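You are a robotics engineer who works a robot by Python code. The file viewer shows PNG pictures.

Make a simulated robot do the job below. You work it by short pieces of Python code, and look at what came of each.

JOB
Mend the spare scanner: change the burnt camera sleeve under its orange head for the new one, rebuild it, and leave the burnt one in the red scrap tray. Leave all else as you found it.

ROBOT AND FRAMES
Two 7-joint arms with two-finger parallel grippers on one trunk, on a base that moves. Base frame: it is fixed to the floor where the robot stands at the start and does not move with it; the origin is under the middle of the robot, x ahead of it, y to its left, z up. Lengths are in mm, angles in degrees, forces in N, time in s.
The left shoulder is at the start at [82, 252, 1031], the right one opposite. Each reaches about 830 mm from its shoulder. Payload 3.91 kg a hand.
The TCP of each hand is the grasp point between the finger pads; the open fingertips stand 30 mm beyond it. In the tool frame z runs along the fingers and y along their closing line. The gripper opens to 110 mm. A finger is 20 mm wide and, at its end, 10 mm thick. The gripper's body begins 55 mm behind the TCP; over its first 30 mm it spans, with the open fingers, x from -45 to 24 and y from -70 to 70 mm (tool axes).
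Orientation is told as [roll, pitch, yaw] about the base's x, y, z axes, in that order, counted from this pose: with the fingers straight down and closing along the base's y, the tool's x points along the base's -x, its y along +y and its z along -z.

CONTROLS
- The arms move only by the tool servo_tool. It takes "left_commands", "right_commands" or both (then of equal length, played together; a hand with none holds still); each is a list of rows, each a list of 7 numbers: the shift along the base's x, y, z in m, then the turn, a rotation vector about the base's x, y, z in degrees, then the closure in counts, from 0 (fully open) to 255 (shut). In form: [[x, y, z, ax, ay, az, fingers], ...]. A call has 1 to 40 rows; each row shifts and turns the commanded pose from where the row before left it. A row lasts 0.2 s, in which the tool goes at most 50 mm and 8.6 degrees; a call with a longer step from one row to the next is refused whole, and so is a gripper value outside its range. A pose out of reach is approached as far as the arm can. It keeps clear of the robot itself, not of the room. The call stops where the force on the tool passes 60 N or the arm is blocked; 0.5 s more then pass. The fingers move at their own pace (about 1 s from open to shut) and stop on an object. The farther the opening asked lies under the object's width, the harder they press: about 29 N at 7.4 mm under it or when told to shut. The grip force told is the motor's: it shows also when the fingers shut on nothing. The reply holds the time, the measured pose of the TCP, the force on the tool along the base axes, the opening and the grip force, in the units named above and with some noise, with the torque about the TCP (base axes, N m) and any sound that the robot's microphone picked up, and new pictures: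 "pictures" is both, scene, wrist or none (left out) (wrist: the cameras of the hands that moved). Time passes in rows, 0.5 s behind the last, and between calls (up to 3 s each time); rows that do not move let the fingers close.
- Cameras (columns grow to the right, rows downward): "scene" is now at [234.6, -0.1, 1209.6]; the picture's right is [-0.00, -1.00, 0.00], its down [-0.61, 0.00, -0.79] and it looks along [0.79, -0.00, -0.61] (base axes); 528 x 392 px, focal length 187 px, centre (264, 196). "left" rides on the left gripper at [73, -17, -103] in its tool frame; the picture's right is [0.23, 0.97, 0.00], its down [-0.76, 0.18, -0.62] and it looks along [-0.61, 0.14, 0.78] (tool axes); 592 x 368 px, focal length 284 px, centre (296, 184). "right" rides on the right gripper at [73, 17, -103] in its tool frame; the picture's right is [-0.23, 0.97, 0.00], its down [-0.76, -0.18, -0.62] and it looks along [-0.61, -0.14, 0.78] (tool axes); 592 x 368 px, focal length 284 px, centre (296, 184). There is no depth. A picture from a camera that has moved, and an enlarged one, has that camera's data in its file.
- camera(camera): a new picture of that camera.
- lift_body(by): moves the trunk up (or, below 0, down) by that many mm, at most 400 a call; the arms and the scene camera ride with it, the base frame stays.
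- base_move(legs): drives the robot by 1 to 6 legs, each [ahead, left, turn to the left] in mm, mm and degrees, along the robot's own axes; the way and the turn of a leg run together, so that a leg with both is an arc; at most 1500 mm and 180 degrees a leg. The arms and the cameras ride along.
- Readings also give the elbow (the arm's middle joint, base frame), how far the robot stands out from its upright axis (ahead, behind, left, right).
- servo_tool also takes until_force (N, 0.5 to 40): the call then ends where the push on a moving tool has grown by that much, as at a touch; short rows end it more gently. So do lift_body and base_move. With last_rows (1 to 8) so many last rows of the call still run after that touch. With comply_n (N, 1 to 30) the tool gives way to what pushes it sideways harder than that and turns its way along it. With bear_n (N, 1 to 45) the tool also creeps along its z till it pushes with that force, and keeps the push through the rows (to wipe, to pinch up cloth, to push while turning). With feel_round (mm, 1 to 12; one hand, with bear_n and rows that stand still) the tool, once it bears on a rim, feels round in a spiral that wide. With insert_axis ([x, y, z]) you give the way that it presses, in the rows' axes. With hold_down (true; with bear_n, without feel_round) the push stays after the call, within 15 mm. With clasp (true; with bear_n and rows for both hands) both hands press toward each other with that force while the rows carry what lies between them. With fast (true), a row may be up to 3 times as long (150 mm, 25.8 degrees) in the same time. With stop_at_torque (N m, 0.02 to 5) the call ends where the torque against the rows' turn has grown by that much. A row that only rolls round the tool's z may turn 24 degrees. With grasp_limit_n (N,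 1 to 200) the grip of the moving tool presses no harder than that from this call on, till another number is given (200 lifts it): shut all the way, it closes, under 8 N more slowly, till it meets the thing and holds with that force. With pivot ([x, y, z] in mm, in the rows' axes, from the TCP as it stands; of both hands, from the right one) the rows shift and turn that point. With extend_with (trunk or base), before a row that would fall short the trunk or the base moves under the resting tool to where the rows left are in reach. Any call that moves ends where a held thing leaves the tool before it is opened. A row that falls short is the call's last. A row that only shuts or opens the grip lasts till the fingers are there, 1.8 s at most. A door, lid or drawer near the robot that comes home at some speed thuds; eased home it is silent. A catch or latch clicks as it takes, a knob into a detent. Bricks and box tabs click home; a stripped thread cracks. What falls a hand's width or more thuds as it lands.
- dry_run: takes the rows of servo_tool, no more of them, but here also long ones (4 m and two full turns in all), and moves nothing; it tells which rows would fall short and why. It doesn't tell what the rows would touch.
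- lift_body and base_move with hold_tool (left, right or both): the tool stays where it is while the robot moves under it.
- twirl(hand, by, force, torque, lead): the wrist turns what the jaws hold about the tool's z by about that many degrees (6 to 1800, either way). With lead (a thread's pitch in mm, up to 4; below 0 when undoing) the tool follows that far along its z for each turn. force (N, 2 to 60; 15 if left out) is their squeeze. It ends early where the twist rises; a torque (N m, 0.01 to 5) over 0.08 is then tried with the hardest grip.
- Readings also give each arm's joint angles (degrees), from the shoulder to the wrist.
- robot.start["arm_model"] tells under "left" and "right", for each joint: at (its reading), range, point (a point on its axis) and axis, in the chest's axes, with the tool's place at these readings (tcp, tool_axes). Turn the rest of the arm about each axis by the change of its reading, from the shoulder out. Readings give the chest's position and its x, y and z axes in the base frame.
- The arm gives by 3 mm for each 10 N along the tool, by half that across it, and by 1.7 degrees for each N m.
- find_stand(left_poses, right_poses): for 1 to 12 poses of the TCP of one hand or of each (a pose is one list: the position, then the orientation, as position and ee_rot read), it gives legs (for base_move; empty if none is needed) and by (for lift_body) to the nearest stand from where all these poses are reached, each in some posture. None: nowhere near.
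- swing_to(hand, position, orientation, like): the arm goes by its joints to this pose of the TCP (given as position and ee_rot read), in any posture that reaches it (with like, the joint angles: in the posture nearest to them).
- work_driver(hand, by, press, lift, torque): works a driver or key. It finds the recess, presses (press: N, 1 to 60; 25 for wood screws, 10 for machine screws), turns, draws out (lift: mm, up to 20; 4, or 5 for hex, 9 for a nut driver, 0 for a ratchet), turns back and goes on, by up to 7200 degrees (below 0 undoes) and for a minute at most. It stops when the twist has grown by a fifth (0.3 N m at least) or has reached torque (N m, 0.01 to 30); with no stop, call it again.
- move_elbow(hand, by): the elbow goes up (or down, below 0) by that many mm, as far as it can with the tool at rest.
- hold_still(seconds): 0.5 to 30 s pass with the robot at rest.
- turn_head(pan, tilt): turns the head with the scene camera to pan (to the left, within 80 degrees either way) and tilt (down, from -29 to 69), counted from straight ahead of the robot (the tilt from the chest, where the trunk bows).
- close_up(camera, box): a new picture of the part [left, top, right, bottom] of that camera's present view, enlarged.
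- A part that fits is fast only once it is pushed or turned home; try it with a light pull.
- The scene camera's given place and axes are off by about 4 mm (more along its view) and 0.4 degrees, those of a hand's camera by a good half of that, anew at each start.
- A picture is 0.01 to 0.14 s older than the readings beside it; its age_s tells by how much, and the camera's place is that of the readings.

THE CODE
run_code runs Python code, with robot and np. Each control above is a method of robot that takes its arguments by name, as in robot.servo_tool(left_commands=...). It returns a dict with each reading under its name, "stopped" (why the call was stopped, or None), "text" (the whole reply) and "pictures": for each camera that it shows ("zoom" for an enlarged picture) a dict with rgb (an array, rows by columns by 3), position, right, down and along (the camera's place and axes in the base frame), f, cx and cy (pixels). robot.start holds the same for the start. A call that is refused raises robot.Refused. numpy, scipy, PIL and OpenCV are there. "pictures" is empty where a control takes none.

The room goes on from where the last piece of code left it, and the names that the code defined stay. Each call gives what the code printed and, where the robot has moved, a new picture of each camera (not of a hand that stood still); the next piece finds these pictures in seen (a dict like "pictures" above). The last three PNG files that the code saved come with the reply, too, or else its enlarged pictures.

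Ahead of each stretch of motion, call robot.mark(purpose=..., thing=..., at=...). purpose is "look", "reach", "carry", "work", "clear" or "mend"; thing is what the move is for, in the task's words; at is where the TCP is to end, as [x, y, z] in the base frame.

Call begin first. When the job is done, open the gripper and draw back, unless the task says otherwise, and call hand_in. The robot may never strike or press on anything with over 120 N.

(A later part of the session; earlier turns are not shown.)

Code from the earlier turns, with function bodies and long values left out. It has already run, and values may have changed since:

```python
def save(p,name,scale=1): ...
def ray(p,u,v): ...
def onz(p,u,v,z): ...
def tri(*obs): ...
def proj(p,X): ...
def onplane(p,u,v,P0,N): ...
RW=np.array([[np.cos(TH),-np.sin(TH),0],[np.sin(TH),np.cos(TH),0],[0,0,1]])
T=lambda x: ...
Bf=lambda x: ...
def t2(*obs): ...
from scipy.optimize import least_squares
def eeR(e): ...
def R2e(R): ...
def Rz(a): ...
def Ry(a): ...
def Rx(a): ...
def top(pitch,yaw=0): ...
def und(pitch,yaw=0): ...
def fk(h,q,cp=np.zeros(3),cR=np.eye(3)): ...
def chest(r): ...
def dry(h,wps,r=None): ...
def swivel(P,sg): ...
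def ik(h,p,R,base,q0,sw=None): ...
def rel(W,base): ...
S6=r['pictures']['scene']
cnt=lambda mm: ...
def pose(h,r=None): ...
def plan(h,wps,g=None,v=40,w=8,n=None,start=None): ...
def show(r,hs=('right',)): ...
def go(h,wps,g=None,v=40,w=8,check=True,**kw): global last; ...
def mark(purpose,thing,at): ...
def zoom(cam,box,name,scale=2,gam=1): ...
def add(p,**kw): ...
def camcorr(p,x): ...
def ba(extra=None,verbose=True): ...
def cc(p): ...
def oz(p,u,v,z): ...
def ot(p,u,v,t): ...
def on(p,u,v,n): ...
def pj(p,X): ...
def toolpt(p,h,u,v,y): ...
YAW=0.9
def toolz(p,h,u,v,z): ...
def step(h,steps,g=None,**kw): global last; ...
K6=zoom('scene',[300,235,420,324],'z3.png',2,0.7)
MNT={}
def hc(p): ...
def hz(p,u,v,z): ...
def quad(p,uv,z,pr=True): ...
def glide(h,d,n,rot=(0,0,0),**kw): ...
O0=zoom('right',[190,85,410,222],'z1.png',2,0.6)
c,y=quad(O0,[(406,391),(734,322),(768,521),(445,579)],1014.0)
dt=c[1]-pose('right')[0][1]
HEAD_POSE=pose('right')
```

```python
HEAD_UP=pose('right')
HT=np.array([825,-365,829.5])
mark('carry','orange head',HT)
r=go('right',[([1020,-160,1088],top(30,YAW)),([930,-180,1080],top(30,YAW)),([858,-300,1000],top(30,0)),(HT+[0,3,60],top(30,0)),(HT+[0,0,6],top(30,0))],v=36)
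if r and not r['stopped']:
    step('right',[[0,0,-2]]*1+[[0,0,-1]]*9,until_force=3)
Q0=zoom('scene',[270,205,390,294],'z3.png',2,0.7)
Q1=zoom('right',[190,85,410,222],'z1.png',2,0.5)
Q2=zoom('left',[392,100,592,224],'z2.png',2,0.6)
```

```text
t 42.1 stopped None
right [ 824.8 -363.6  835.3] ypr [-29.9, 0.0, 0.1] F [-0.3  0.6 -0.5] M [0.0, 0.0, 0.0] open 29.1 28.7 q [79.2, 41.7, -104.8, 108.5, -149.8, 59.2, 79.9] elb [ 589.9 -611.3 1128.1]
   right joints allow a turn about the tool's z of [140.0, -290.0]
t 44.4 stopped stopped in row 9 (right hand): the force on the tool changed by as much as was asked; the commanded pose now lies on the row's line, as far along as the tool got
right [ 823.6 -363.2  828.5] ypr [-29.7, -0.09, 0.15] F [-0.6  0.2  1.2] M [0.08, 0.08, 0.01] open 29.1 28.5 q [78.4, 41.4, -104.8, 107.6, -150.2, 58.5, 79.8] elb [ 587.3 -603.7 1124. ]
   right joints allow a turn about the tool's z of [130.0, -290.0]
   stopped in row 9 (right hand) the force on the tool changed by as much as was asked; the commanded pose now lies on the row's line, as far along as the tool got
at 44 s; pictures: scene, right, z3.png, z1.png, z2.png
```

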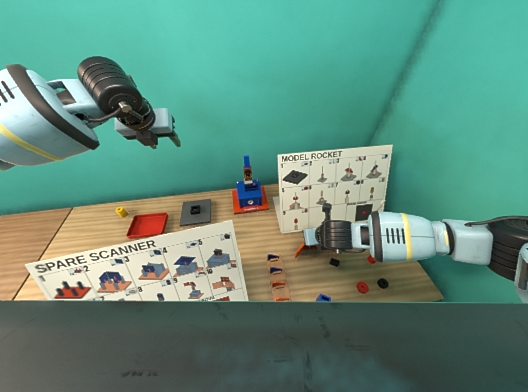

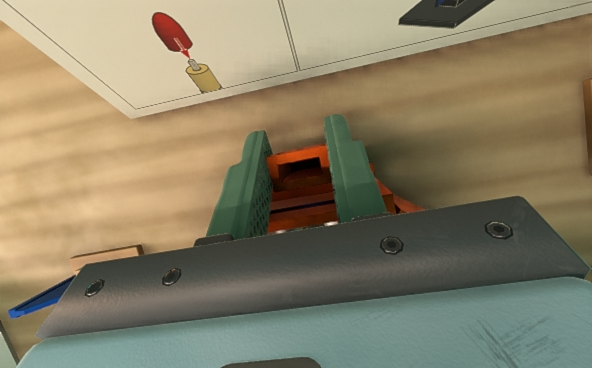

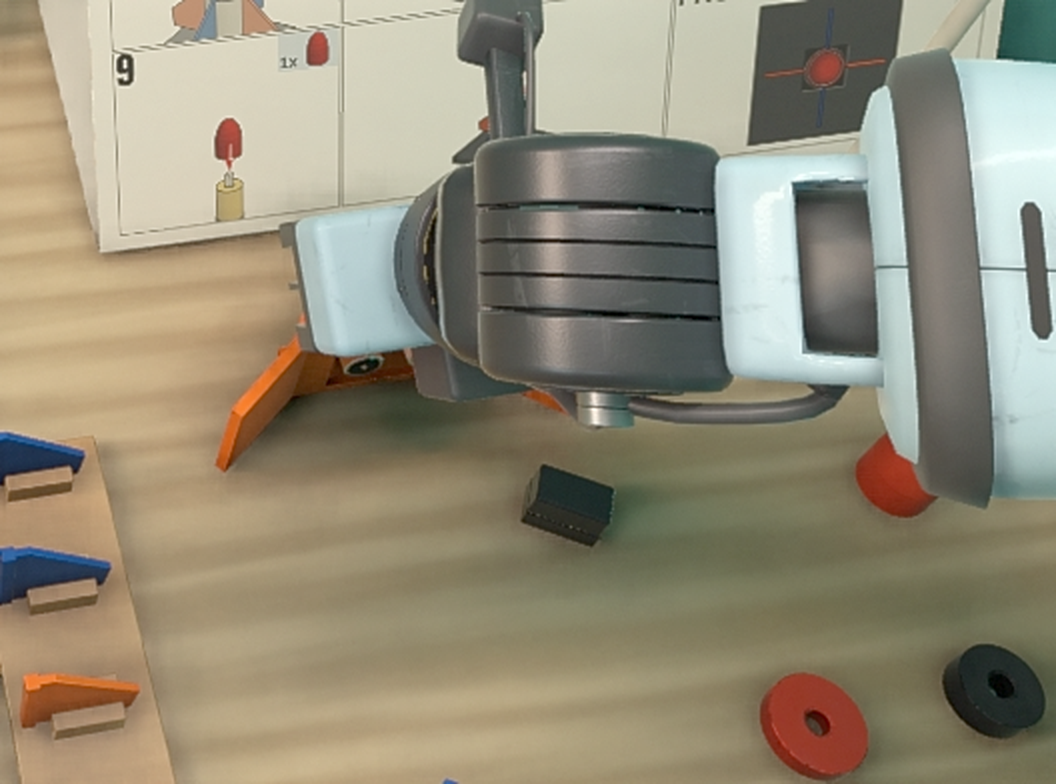

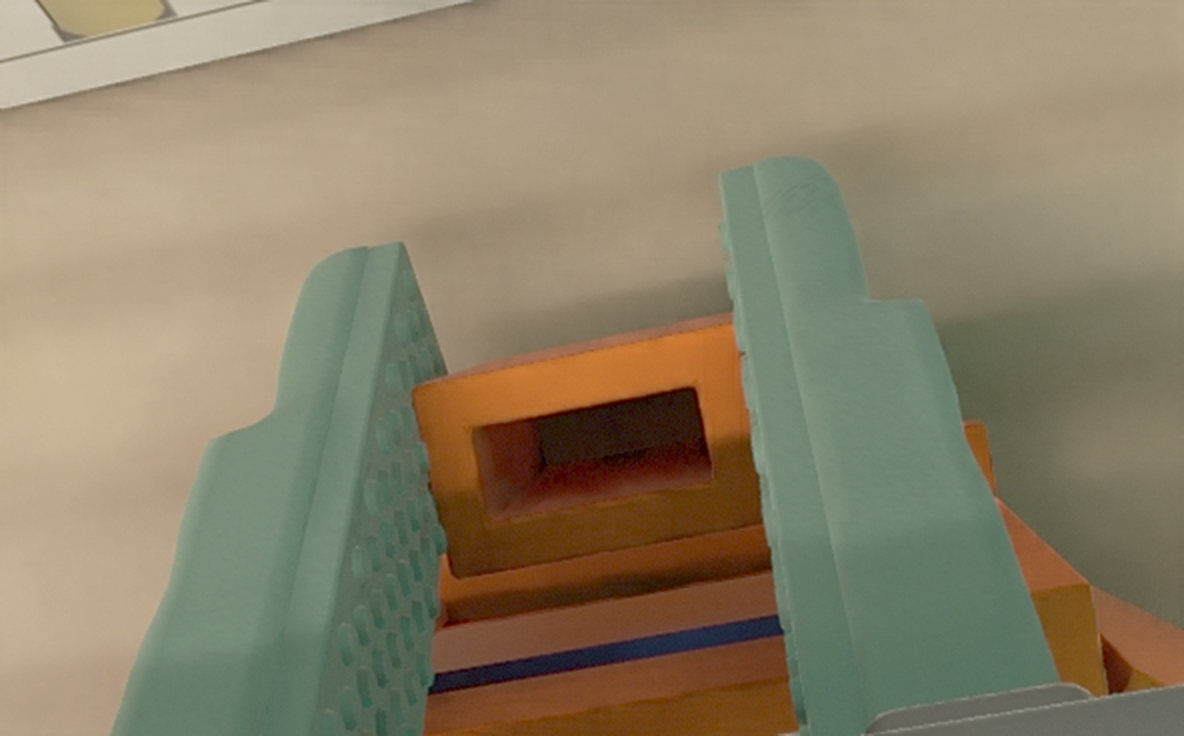

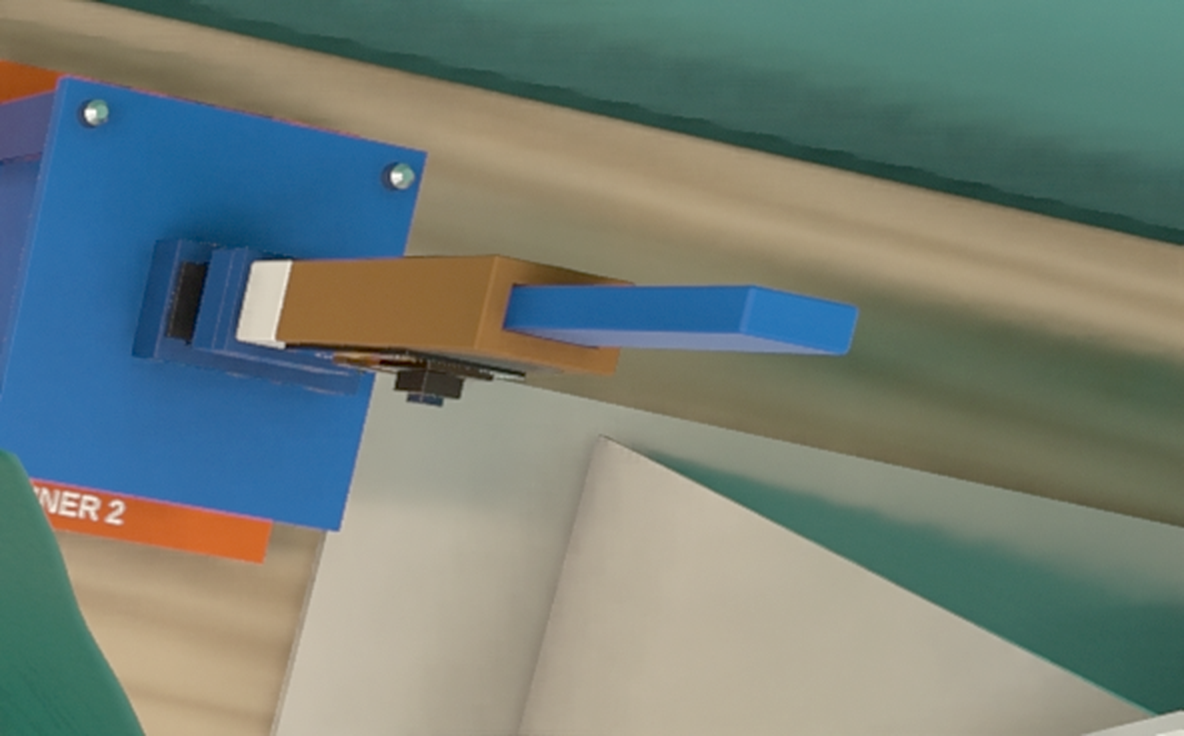

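```python
HT_POSE=pose('right')
mark('clear','orange head',HT_POSE[0]+[0,0,50])
step('right',[[0,0,0]],g=cnt(50))
Q3=zoom('right',[190,85,410,222],'z0.png',2,0.5)
NS=np.array([618.3,-328.6,840.5]); NY=-27.3; nd=Rz(NY)@[1,0,0]
NG=NS-6*nd+[0,0,-12]
WR=[(HT_POSE[0]+[0,0,48],top(30,0)),([740,-370,905],top(33,-14)),(NG+40*nd+[0,0,52],top(35,NY)),(NG+10*nd+[0,0,32],top(35,NY))]
SG=np.array([1047.3,-159.6,975])
WL=[([1038,-110,1105],top(32,YAW)),(SG+[0,0,92],top(32,YAW)),(SG+[0,0,35],top(32,YAW))]
rr=plan('right',WR,cnt(54),v=28); rl=plan('left',WL,cnt(56),n=len(rr))
print(len(rr),np.linalg.norm(np.array(rl)[:,:3],axis=1).max())
d=robot.dry_run(left_commands=rl,right_commands=rr)['text']; print(d)
print(robot.dry_run(right_commands=plan('right',WR+[(NG,top(35,NY))],cnt(54),v=28))['text'])
```

```text
t 45.0 stopped None
right [ 823.6 -363.4  828.5] ypr [-29.7, -0.09, 0.15] F [ 0.   0.1 -0.9] M [-0.02, -0.04, -0.02] open 50.0 0.2 q [78.4, 41.5, -104.8, 107.6, -150.2, 58.5, 79.8] elb [ 587.3 -603.7 1124. ]
   left_mean force [-0.09, 0.22, -0.27]
   right_mean force [0.03, -0.03, 0.35]
   right joints allow a turn about the tool's z of [130.0, -290.0]
12 0.03391683749965421
every row is in reach
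every row is in reach
at 45 s; pictures: scene, right, z0.png
```

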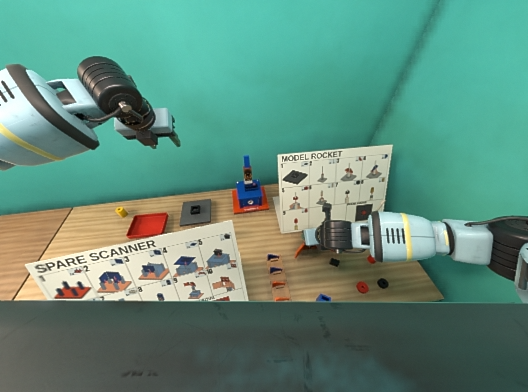

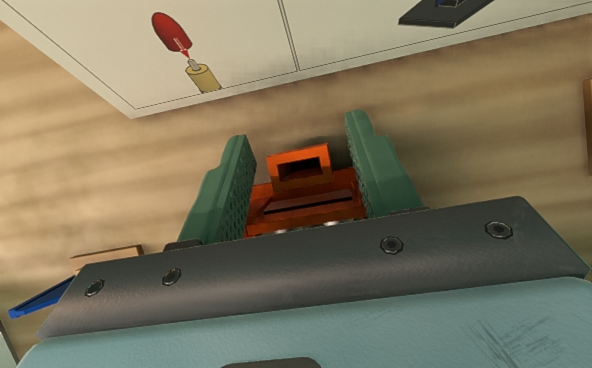

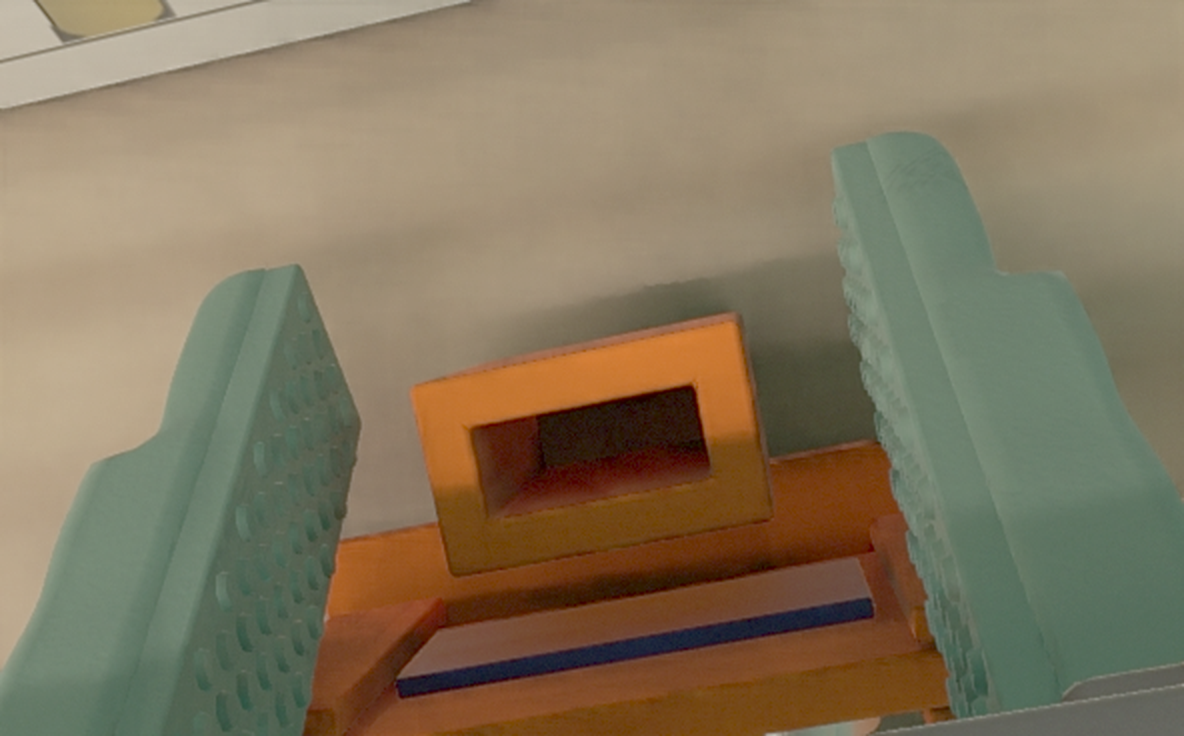

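```python
mark('reach','burnt camera sleeve (left hand) and new camera sleeve (right hand)',SG+[0,0,35])
last=robot.servo_tool(left_commands=rl,right_commands=rr); GR={'left':cnt(56),'right':cnt(54)}
show(last,('left','right')); print(last['chest position'])
U0=zoom('right',[190,85,410,222],'z1.png',2,0.6)
U1=zoom('left',[182,75,402,212],'z2.png',2,0.6)
U2=zoom('scene',[150,100,350,248],'z3.png',2,0.7)
```

```text
t 47.8 stopped None
left [1048.6 -161.7 1010.9] ypr [-31.9, -0.0, 1.1] F [ 0.9 -0.  -0.3] M [-0.0, 0.04, 0.01] open 55.6 0.0 q [92.7, 9.8, -85.6, 65.2, -129.5, 76.0, 69.5] elb [ 788.7   99.8 1183.4]
right [ 622.2 -332.1  860.7] ypr [-35.5, 0.41, -27.41] F [ 0.5 -0.3 -0.7] M [0.01, -0.0, 0.02] open 54.2 0.1 q [80.0, 30.1, -128.5, 139.2, -164.3, 104.7, 140.6] elb [ 624.7 -559.6 1108.5]
   left joints allow a turn about the tool's z of [250.0, -120.0]
   right joints allow a turn about the tool's z of [30.0, -330.0]
[410.4, 81.7, 1244.0]
at 48 s; pictures: scene, right, left, z1.png, z2.png, z3.png
```

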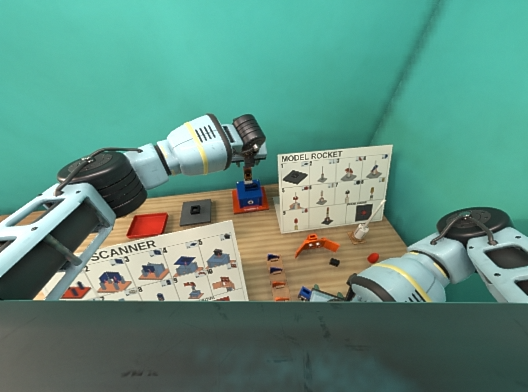

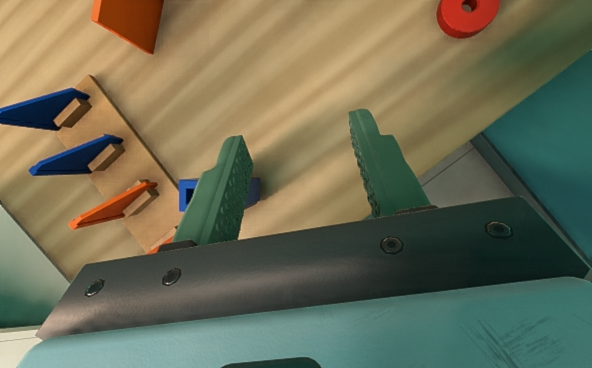

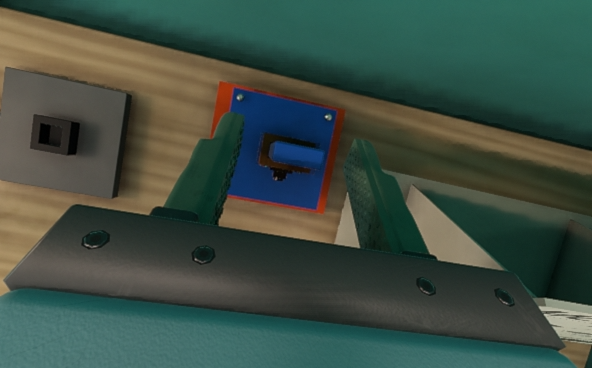

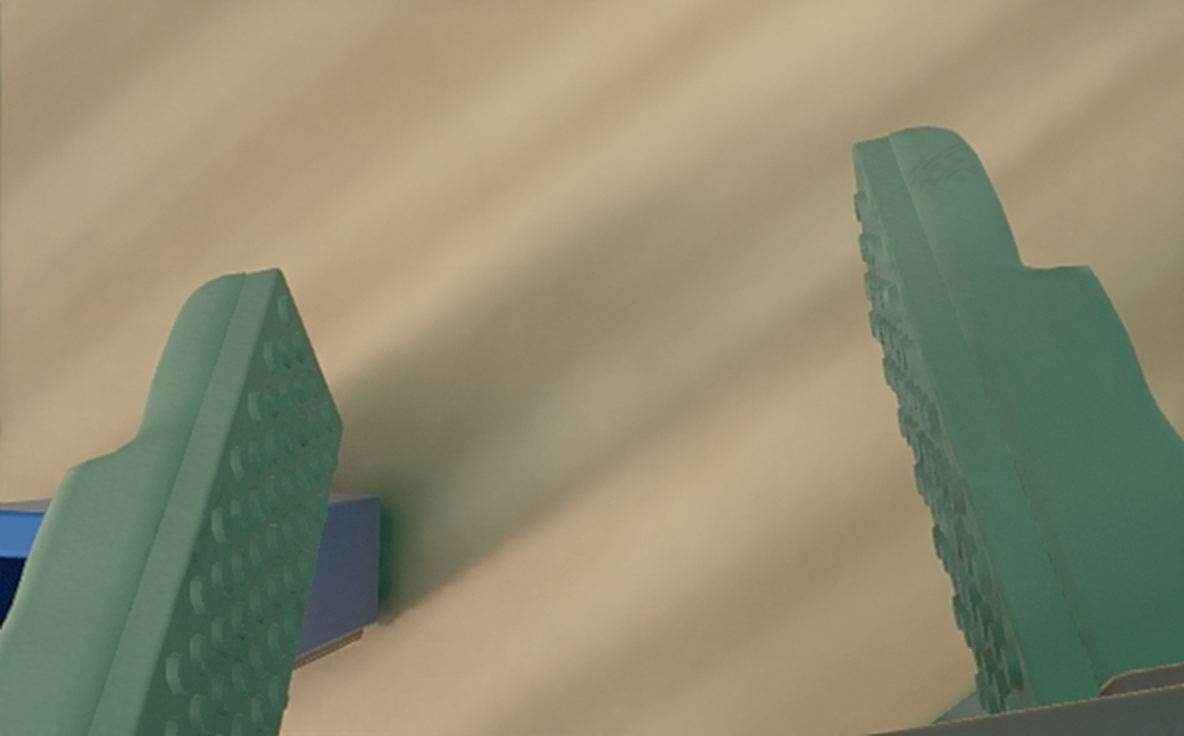

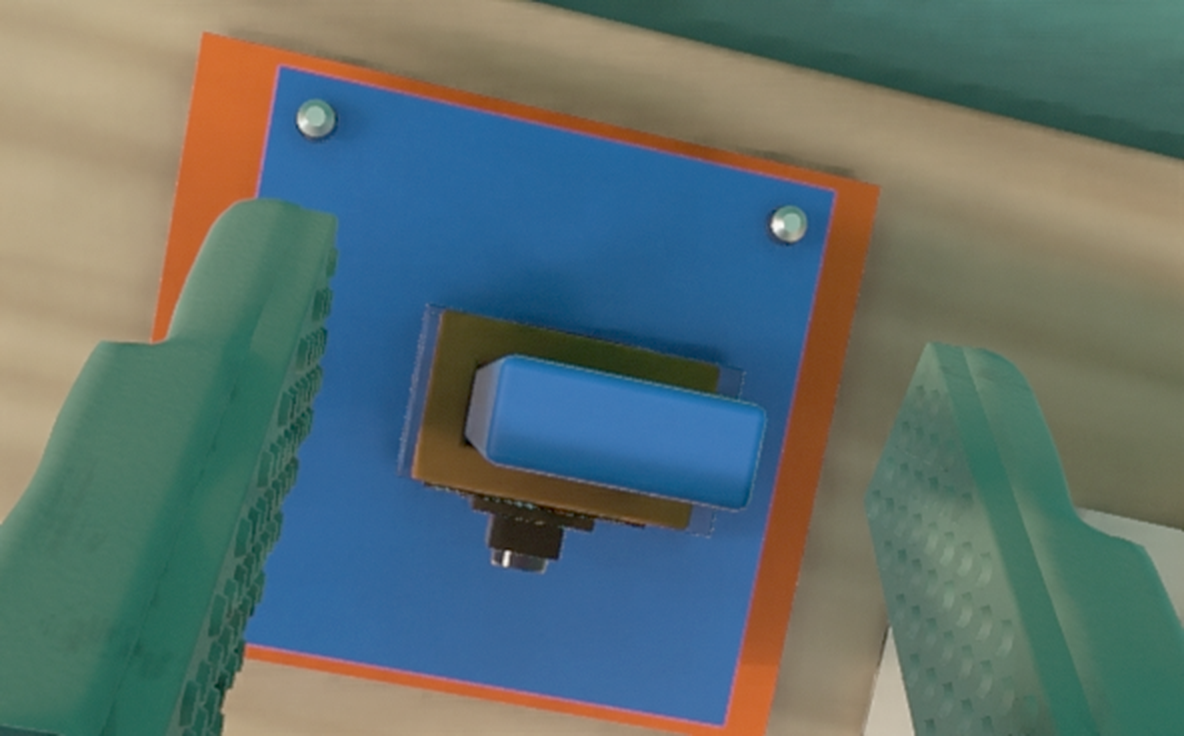

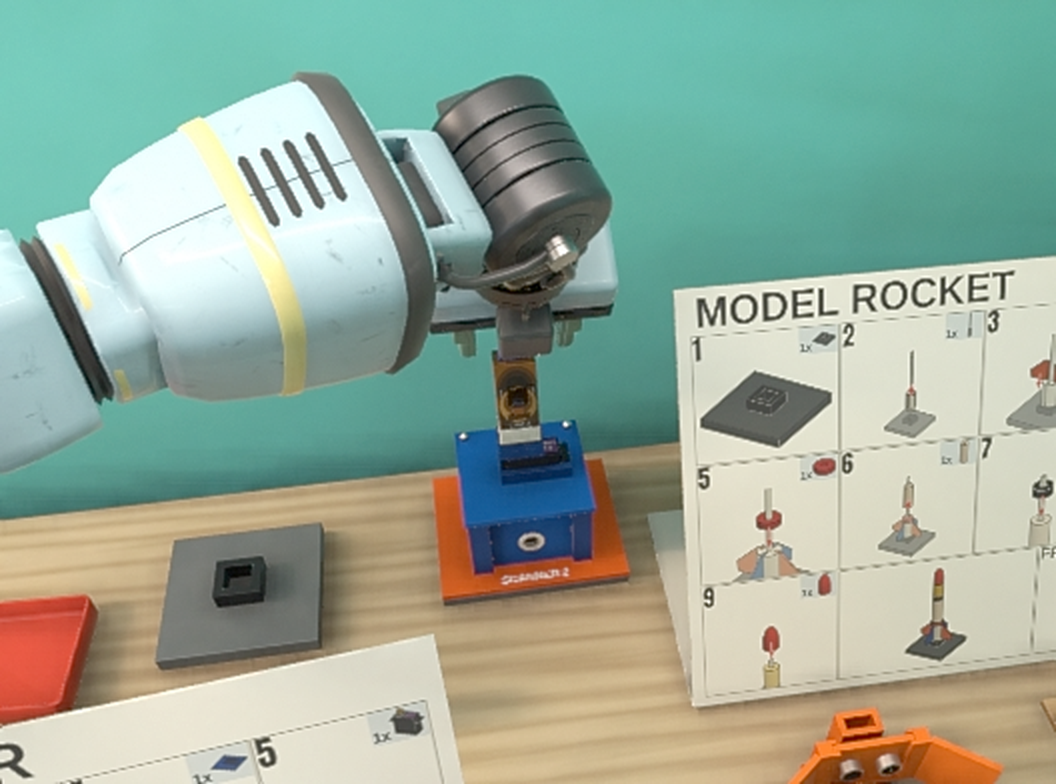

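```python
print(last['text'])
U3=zoom('right',[140,140,300,240],'z1.png',2,0.6)
U4=zoom('scene',[262,245,350,310],'z2.png',2,0.7)
U5=zoom('right',[0,0,592,368],'z3.png',2,0.7)
p=HT_POSE[0].copy()
for w in rr:
    p=p+T(np.array(w[:3])*1000); print(p, Rz(-NY)@(p-NS))
```

```text
time_s: 47.8
left_position: [1003.0, 346.0, 1010.9]
left_ee_rot: [0.0, 31.9, -151.1]
left_force: [0.8, 0.4, -0.3]
left_moment: [-0.02, 0.03, 0.01]
left_opening: 55.6
left_finger_force: 0.0
left_joint angles: [92.7, 9.8, -85.6, 65.2, -129.5, 76.0, 69.5]
left_elbow: [651.1, 456.1, 1183.4]
right_position: [705.3, -3.6, 860.7]
right_ee_rot: [-0.5, 35.5, -179.9]
right_force: [0.6, 0.0, -0.7]
right_moment: [0.01, 0.0, 0.02]
right_opening: 54.2
right_finger_force: 0.1
right_joint angles: [80.0, 30.1, -128.5, 139.2, -164.3, 104.7, 140.6]
right_elbow: [813.6, -203.6, 1108.5]
left joints allow a turn about the tool's z of: [250.0, -120.0]
right joints allow a turn about the tool's z of: [30.0, -330.0]
trunk travel left (down, up): [-492.0, 22.0]
robot x, y, heading: [409.3, 77.0, 18.9]
stands out: [678.0, 280.0, 349.0, 474.0]
chest position: [410.4, 81.7, 1244.0]
chest axes: [[0.9246, 0.3137, -0.2162], [-0.3213, 0.947, -0.0001], [0.2047, 0.0696, 0.9763]]
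head pan, tilt: [-0.1, 48.1]
[ 823.6 -363.2  839.6] [198.2  63.4  -0.9]
[ 823.5 -363.1  860. ] [198.2  63.5  19.5]
[ 822.7 -363.2  879.6] [197.5  63.   39.1]
[ 804.3 -365.2  892.2] [182.1  52.8  51.7]
[ 772.3 -368.2  901.3] [155.   35.4  60.8]
[ 741.1 -369.9  905. ] [128.   19.6  64.5]
[ 715.1 -367.   902.6] [103.7  10.3  62.1]
[ 688.9 -359.6  896.1] [77.   4.8 55.6]
[ 663.9 -350.2  887.1] [50.4  1.7 46.6]
[ 641.4 -341.   876.6] [26.2 -0.4 36.1]
[ 628.1 -334.   866.2] [11.2 -0.3 25.7]
[ 621.8 -330.3  860.5] [ 3.9  0.1 20. ]
at 48 s; pictures: z1.png, z2.png, z3.png
```

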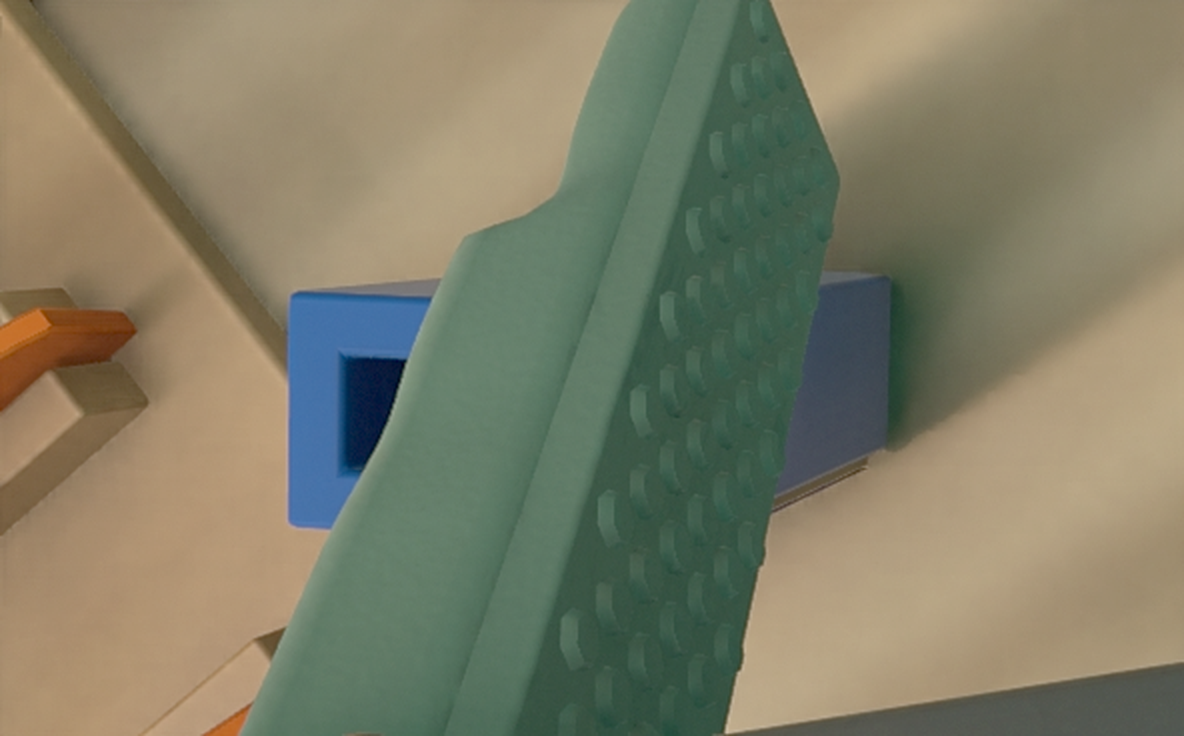

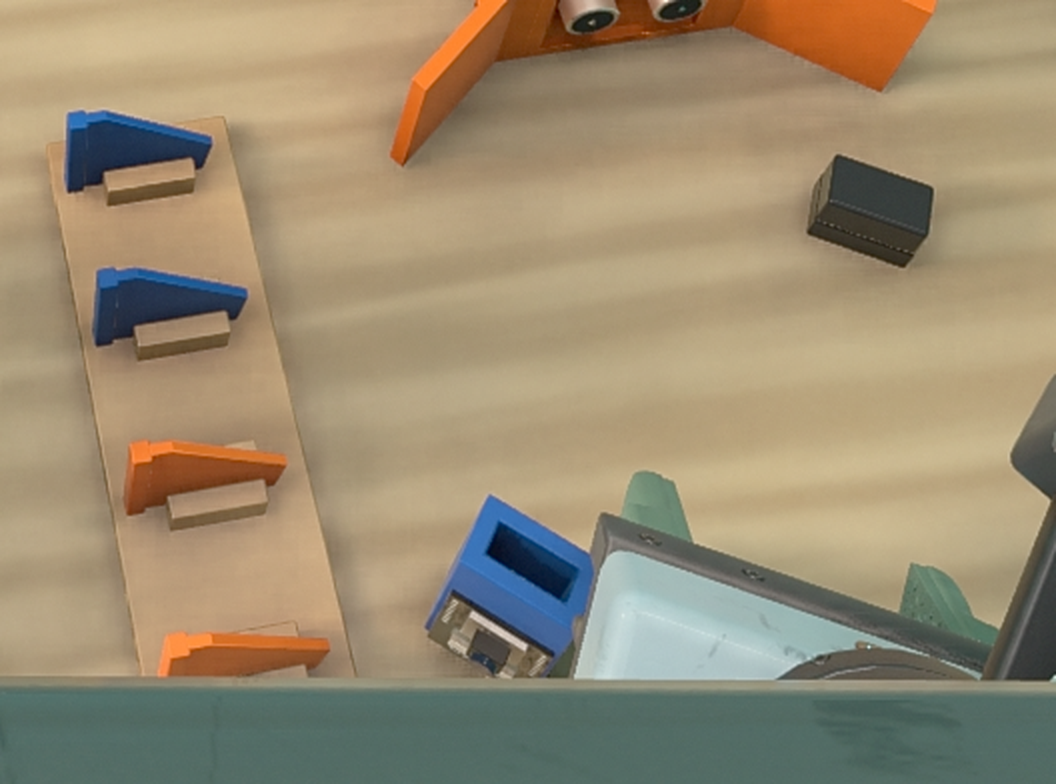

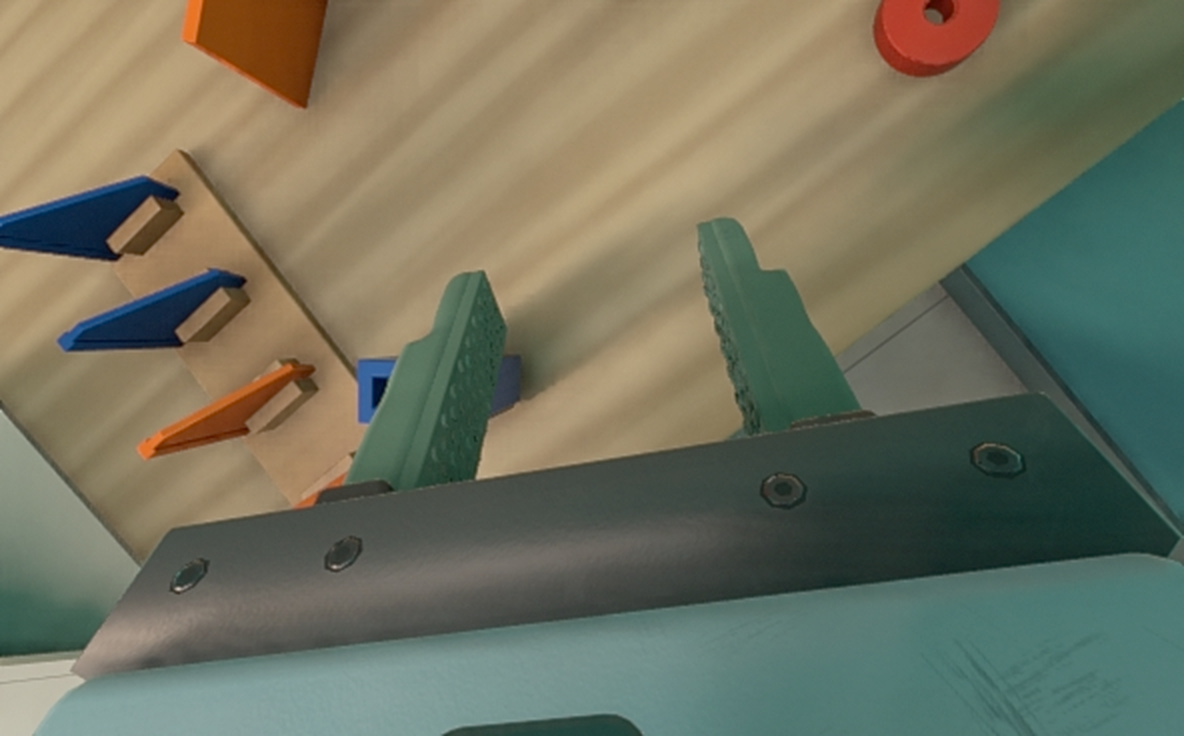

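```python
for k,(u,v,z) in dict(TBL=(290,293,839.5),TFL=(288,526,839.5),hBL=(341,354,839.5),hFL=(340,475,839.5),BBR=(891,277,779.5),BFR=(887,450,779.5)).items(): print(k,hz(U3,u,v,z))
for k,(u,v,z) in dict(TBL=(491,495,840.5),TFL=(462,556,840.5),hBL=(501,521,840.5),hFL=(485,553,840.5),hBR=(579,571,840.5),hFR=(562,603,840.5),BFL=(426,627,780.5)).items(): print(k,oz(U4,u,v,z))
for k,(u,v,z) in dict(hBL=(192,535,840.5),hBR=(258,560,840.5)).items(): print('old',k,oz(K6,u,v,z))
print('rack',oz(U4,224,116,784),oz(S6,563,508,784))
x,R=pose('right'); print('finger outer tip',x+R@[-10,-37,28])
```

```text
TBL [ 662.4 -274.   839.5]
TFL [ 648.6 -262.4  839.5]
hBL [ 656.2 -274.3  839.5]
hFL [ 649.1 -268.3  839.5]
BBR [ 642.4 -297.8  779.5]
BFR [ 628.7 -286.3  779.5]
TBL [ 659.5 -275.4  840.5]
TFL [ 647.3 -264.5  840.5]
hBL [ 653.4 -276.   840.5]
hFL [ 647.1 -270.2  840.5]
hBR [ 639.9 -291.1  840.5]
hFR [ 633.8 -284.9  840.5]
BFL [ 646.3 -263.9  780.5]
old hBL [ 626.5 -320.7  840.5]
old hBR [ 616.3 -338.9  840.5]
rack [ 788.1 -241.3  784. ] [ 789.4 -244.8  784. ]
finger outer tip [ 646.5 -302.8  832.4]
at 48 s; pictures: none, as the robot has not moved
```

```python
NS=np.array([645.5,-280.1,839.5]); NY=-40.1; nd=Rz(NY)@[1,0,0]; NG=NS-6*nd+[0,0,-12]
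x,R=pose('right')
W=[(x+[18,-12,20],top(35,-29)),(NG+22*nd+[0,0,56],top(35,NY)),(NG+12*nd+[0,0,52],top(35,NY))]
print(ik('right',NG,top(35,NY),last,last['right_joint angles'],25)[0],robot.dry_run(right_commands=plan('right',W+[(NG,top(35,NY))],v=9,w=2))['text'])
mark('mend','new camera sleeve, brushed aside',W[-1][0])
go('right',W,v=9,w=2)
V0=zoom('right',[190,85,410,222],'z1.png',2,0.6)
```

```text
[  72.6   18.2 -119.5  124.3 -154.   108.9  148.7] every row is in reach
t 50.7 stopped None
right [ 648.8 -284.2  878.8] ypr [-34.7, -0.33, -40.23] F [ 0.   0.1 -1. ] M [-0.02, 0.03, -0.01] open 54.2 0.1 q [82.9, 17.5, -119.7, 131.4, -143.2, 109.6, 153.1] elb [ 663.6 -497.3 1115.8]
   right joints allow a turn about the tool's z of [30.0, -350.0]
at 51 s; pictures: scene, right, z1.png
```

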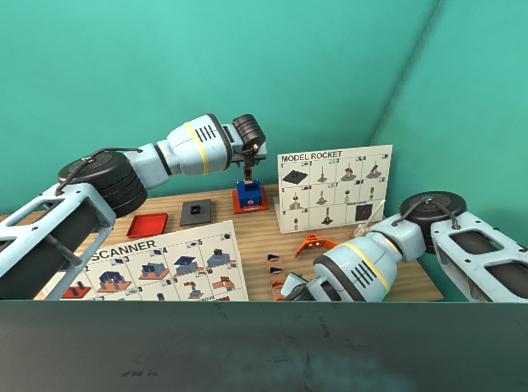

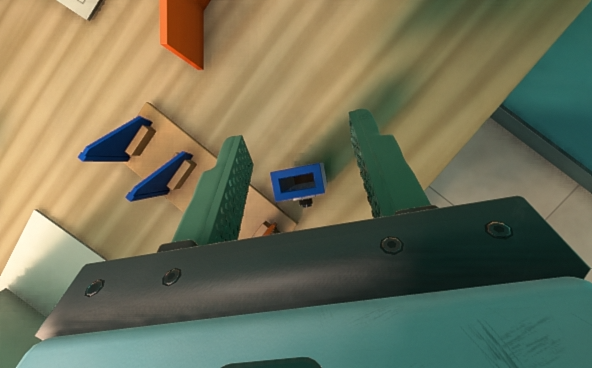

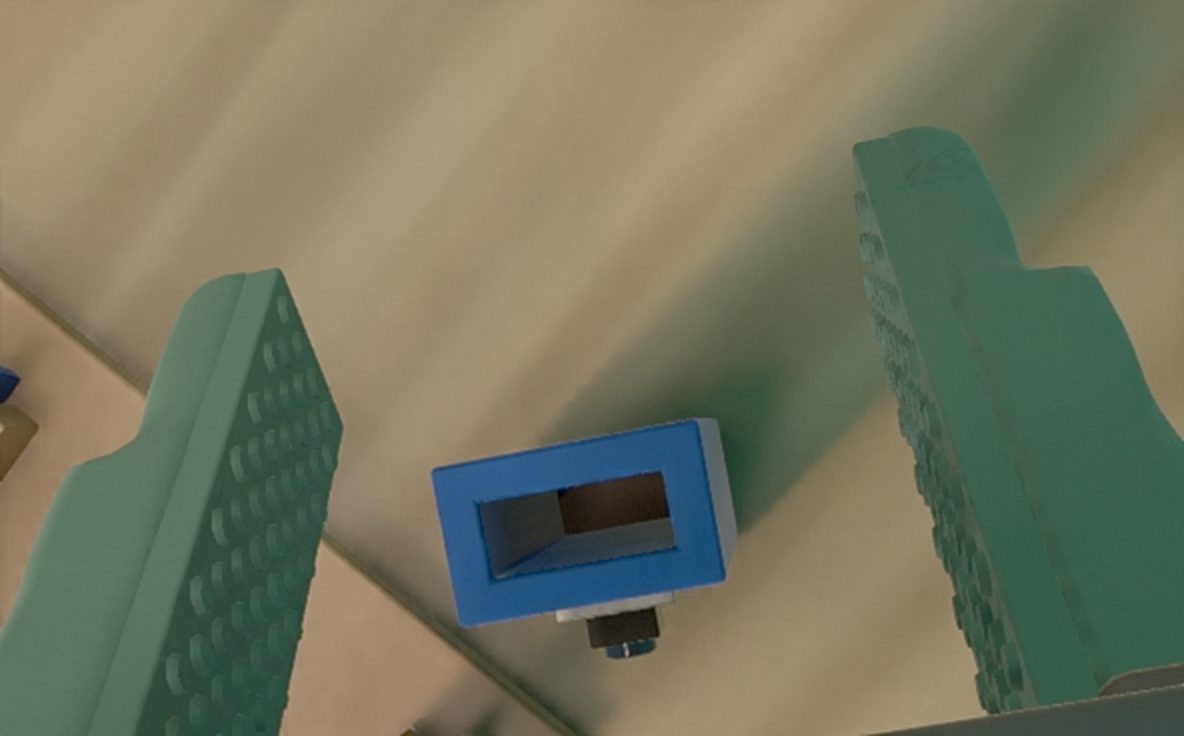

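```python
cN,yN=quad(V0,[(431,470),(696,419),(725,580),(459,627)],839.5)
quad(V0,[(478,502),(662,470),(676,548),(492,581)],839.5)
for u,v in[(335,214),(928,342),(866,503)]: print(toolz(U1,'left',u,v,30))
x,R=pose('left',U1['r']); q=cc(U1)
MNT['left']=[R.T@(T(q['position'])-x), R.T@RW.T@np.array([q['right'],q['down'],q['along']]).T]; print(MNT['left'][0])
def f(d):
    m=MNT['left'][0].copy(); MNT['left'][0]=m+d; q=hc(U1); MNT['left'][0]=m
    return np.r_[np.concatenate([proj(q,Bf(x+R@P))*2-uv for P,uv in [((10,-29,30),(335,214)),((10,29,30),(928,342)),((-9.9,29,30),(866,503))]]),d*0.3]
s=least_squares(f,np.zeros(3)); print(s.x,s.fun); MNT['left'][0]=MNT['left'][0]+s.x
cB,yB=quad(U1,[(443,311),(721,366),(688,531),(413,478)],974)
quad(U1,[(503,352),(769,403),(748,511),(484,463)],1024.5)
```

```text
centre [648.63, -275.49, 839.5] w 30.12 d 17.88 yaw -40.19 rel [-0.21, 8.73, -39.3] tool [-27.11, -6.75, 28.98]
centre [648.56, -275.41, 839.5] w 20.85 d 8.83 yaw -40.62 rel [-0.28, 8.8, -39.3] tool [-27.2, -6.77, 28.92]
[ 11.8 -29.8  30. ]
[11.5 28.  30. ]
[-8.2 28.4 30. ]
[  76.5  -18.7 -101.6]
[-1.7  0.8  0. ] [ 0.1  1.1  2.1 -1.3 -2.3  0.2 -0.5  0.2  0. ]
centre [1058.36, -158.82, 974.0] w 30.02 d 17.86 yaw 1.15 rel [9.75, 2.9, -36.9] tool [-11.17, -2.71, 36.51]
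centre [1058.46, -158.58, 1024.5] w 20.03 d 8.16 yaw 1.62 rel [9.86, 3.14, 13.6] tool [15.6, -2.95, -6.31]
at 51 s; pictures: none, as the robot has not moved
```

```python
p=seen['right'] if 'right' in seen else robot.camera(camera='right')['pictures']['right']
p['r']=last;p['cam']='right'
print(hz(p,296,203,784),hz(U5,180,150,784))
NS=cN; NY=yN; nd=Rz(NY)@[1,0,0]; NG=NS-6*nd+[0,0,-12]
xl=pose('left')[0]
rr=plan('right',[(NG+8*nd+[0,0,44],top(35,NY)),(NG,top(35,NY))],cnt(50),v=7)
rl=plan('left',[(xl+[0,2.9,-36],top(32,1.15))],cnt(46),n=len(rr))
d=robot.dry_run(left_commands=rl,right_commands=rr)['text']; print(len(rr),d)
if d.startswith('every'):
    mark('reach','burnt camera sleeve (left hand) and new camera sleeve (right hand)',xl+[0,2.9,-36])
    last=robot.servo_tool(left_commands=rl,right_commands=rr); GR={'left':cnt(46),'right':cnt(50)}
    show(last,('left','right'))
W0=zoom('right',[190,85,410,222],'z1.png',2,0.6)
W1=zoom('left',[182,75,402,212],'z2.png',2,0.6)
W2=zoom('scene',[100,100,350,286],'z3.png',2,0.7)
```

```text
[ 789.8 -241.6  784. ] [ 790.1 -240.1  784. ]
10 every row is in reach
t 53.0 stopped None
left [1048.8 -156.8  974.6] ypr [-31.8, 0.0, 1.1] F [-0.1 -0.6 -0.7] M [0.0, 0.01, -0.01] open 45.8 0.0 q [89.6, 9.6, -86.9, 63.7, -131.6, 72.7, 70.3] elb [ 783.1  101.3 1166.3]
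right [ 644.8 -271.5  828.5] ypr [-35.0, -0.08, -40.26] F [ 0.2 -0.  -0.5] M [0.02, -0.01, 0.01] open 49.9 0.1 q [77.3, 14.3, -123.5, 123.1, -148.9, 106.2, 153.6] elb [ 658.8 -475.  1085.7]
   left joints allow a turn about the tool's z of [250.0, -120.0]
   right joints allow a turn about the tool's z of [30.0, -350.0]
at 53 s; pictures: scene, right, left, z1.png, z2.png, z3.png
```

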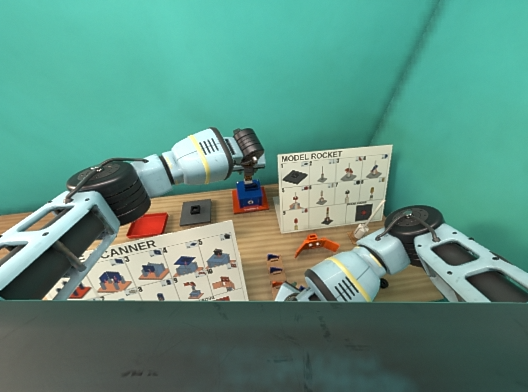

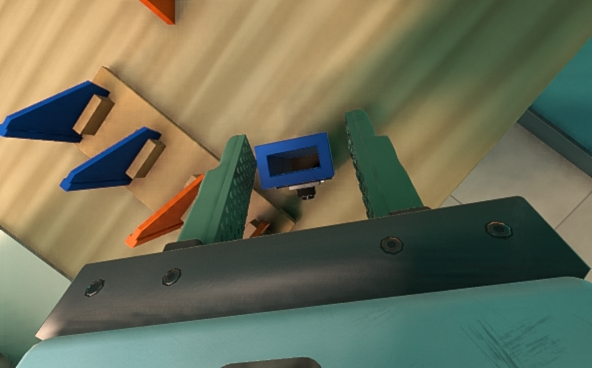

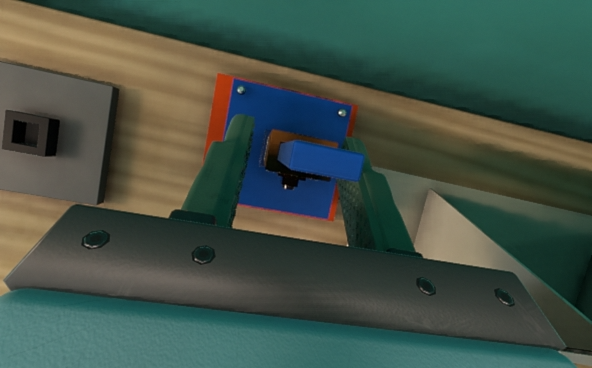

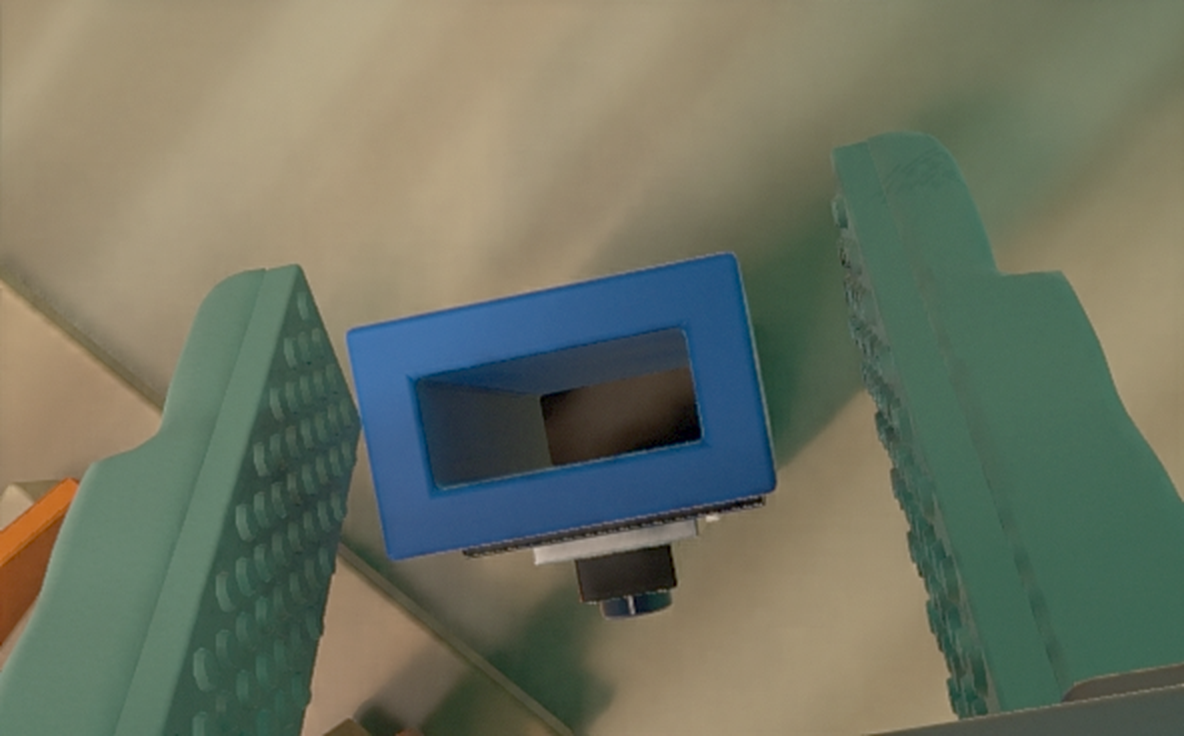

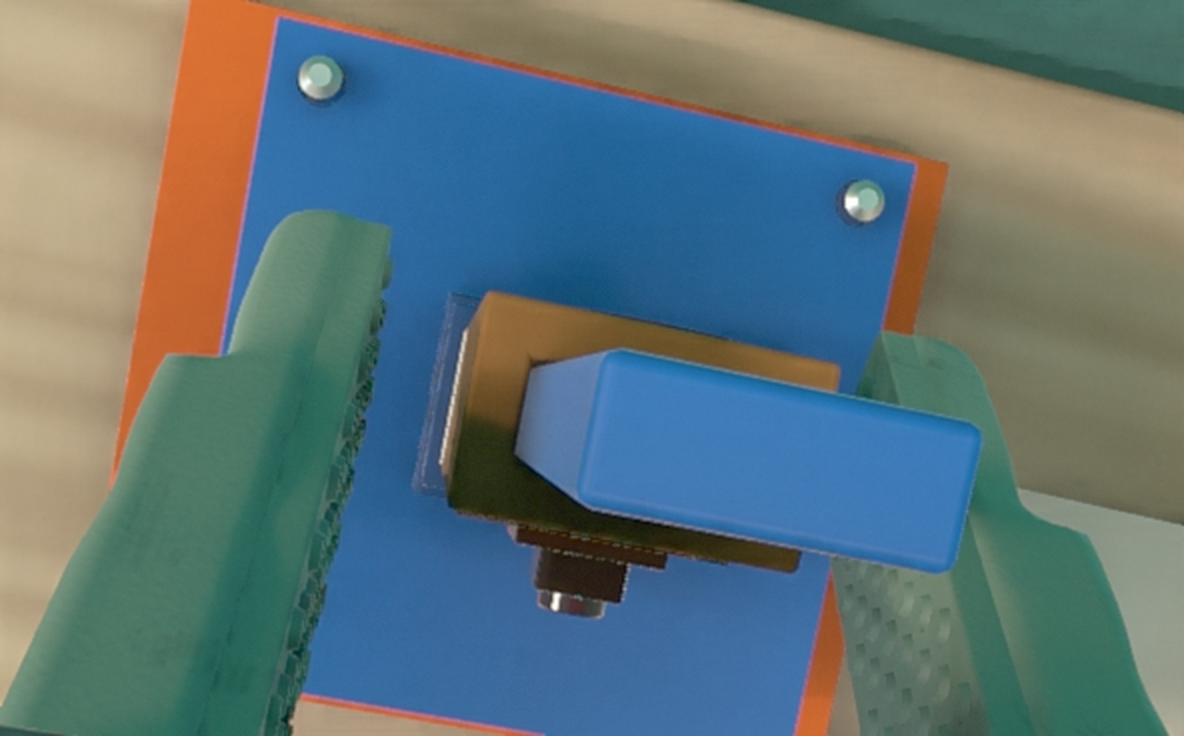

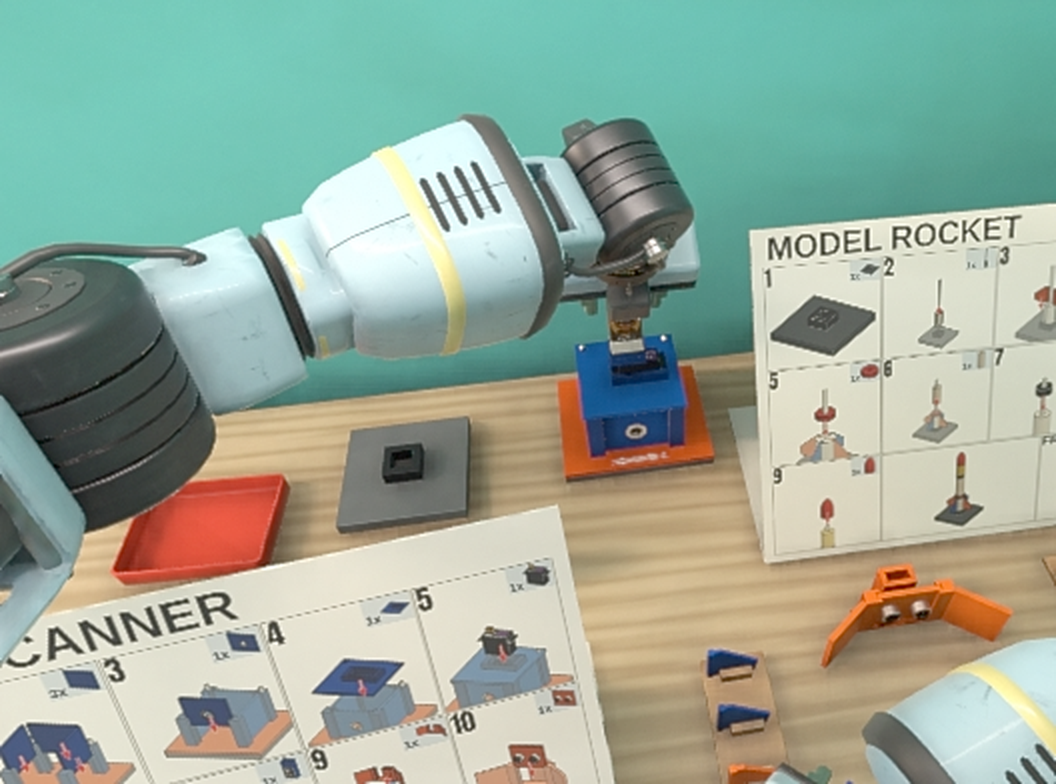

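```python
cN,yN=quad(W0,[(345,331),(735,251),(777,491),(390,561)],839.5)
cB,yB=quad(W1,[(485,290),(841,363),(797,574),(447,506)],974)
dR=cN-pose('right')[0]; yR=pose('right')[1][:,1]; dR=yR*(dR@yR)
dL=cB-pose('left')[0]; yL=pose('left')[1][:,1]; dL=yL*(dL@yL)
print(dR,dL)
mk=lambda d,g:[float(a) for a in (*(Bf(d)/1000),0,0,0,g)]
if max(np.linalg.norm(dR),np.linalg.norm(dL))<3:
    z=np.zeros(3)
    last=robot.servo_tool(left_commands=[mk(dL,cnt(40)),mk(z,cnt(34)),mk(z,255),mk(z,255),mk(z,255)],right_commands=[mk(dR,cnt(42)),mk(z,cnt(34)),mk(z,255),mk(z,255),mk(z,255)]); GR={'left':255,'right':255}
    show(last,('left','right'))
X0=zoom('right',[190,85,410,222],'z1.png',2,0.6)
X1=zoom('left',[182,75,402,212],'z2.png',2,0.6)
```

```text
centre [648.64, -275.37, 839.5] w 30.76 d 18.36 yaw -40.36 rel [3.83, -3.9, 11.0] tool [10.77, 0.52, -5.89]
centre [1058.9, -156.99, 974.0] w 30.22 d 17.97 yaw 0.93 rel [10.06, -0.23, -0.6] tool [8.23, 0.42, 5.81]
[-0.3 -0.4  0. ] [ 0.  -0.4  0. ]
t 54.8 stopped None
left [1048.  -158.2  974.3] ypr [-32.3, 0.0, 1.2] F [-0.3 -0.1 -0.3] M [0.01, 0.0, 0.01] open 29.3 29.3 q [89.5, 9.8, -87.0, 64.3, -132.2, 72.6, 70.9] elb [ 785.   100.8 1165.1]
right [ 644.6 -271.8  828.7] ypr [-35.0, 0.33, -40.17] F [-0.1  0.2 -0.7] M [0.01, -0.02, 0.0] open 29.2 28.4 q [77.4, 14.7, -123.5, 123.5, -149.3, 105.9, 153.7] elb [ 657.1 -476.1 1089.2]
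   left_mean force [-0.26, 0.08, 0.18]
   right_mean force [-0.09, -0.07, 0.17]
   left joints allow a turn about the tool's z of [250.0, -120.0]
   right joints allow a turn about the tool's z of [30.0, -350.0]
at 55 s; pictures: scene, right, left, z1.png, z2.png
```

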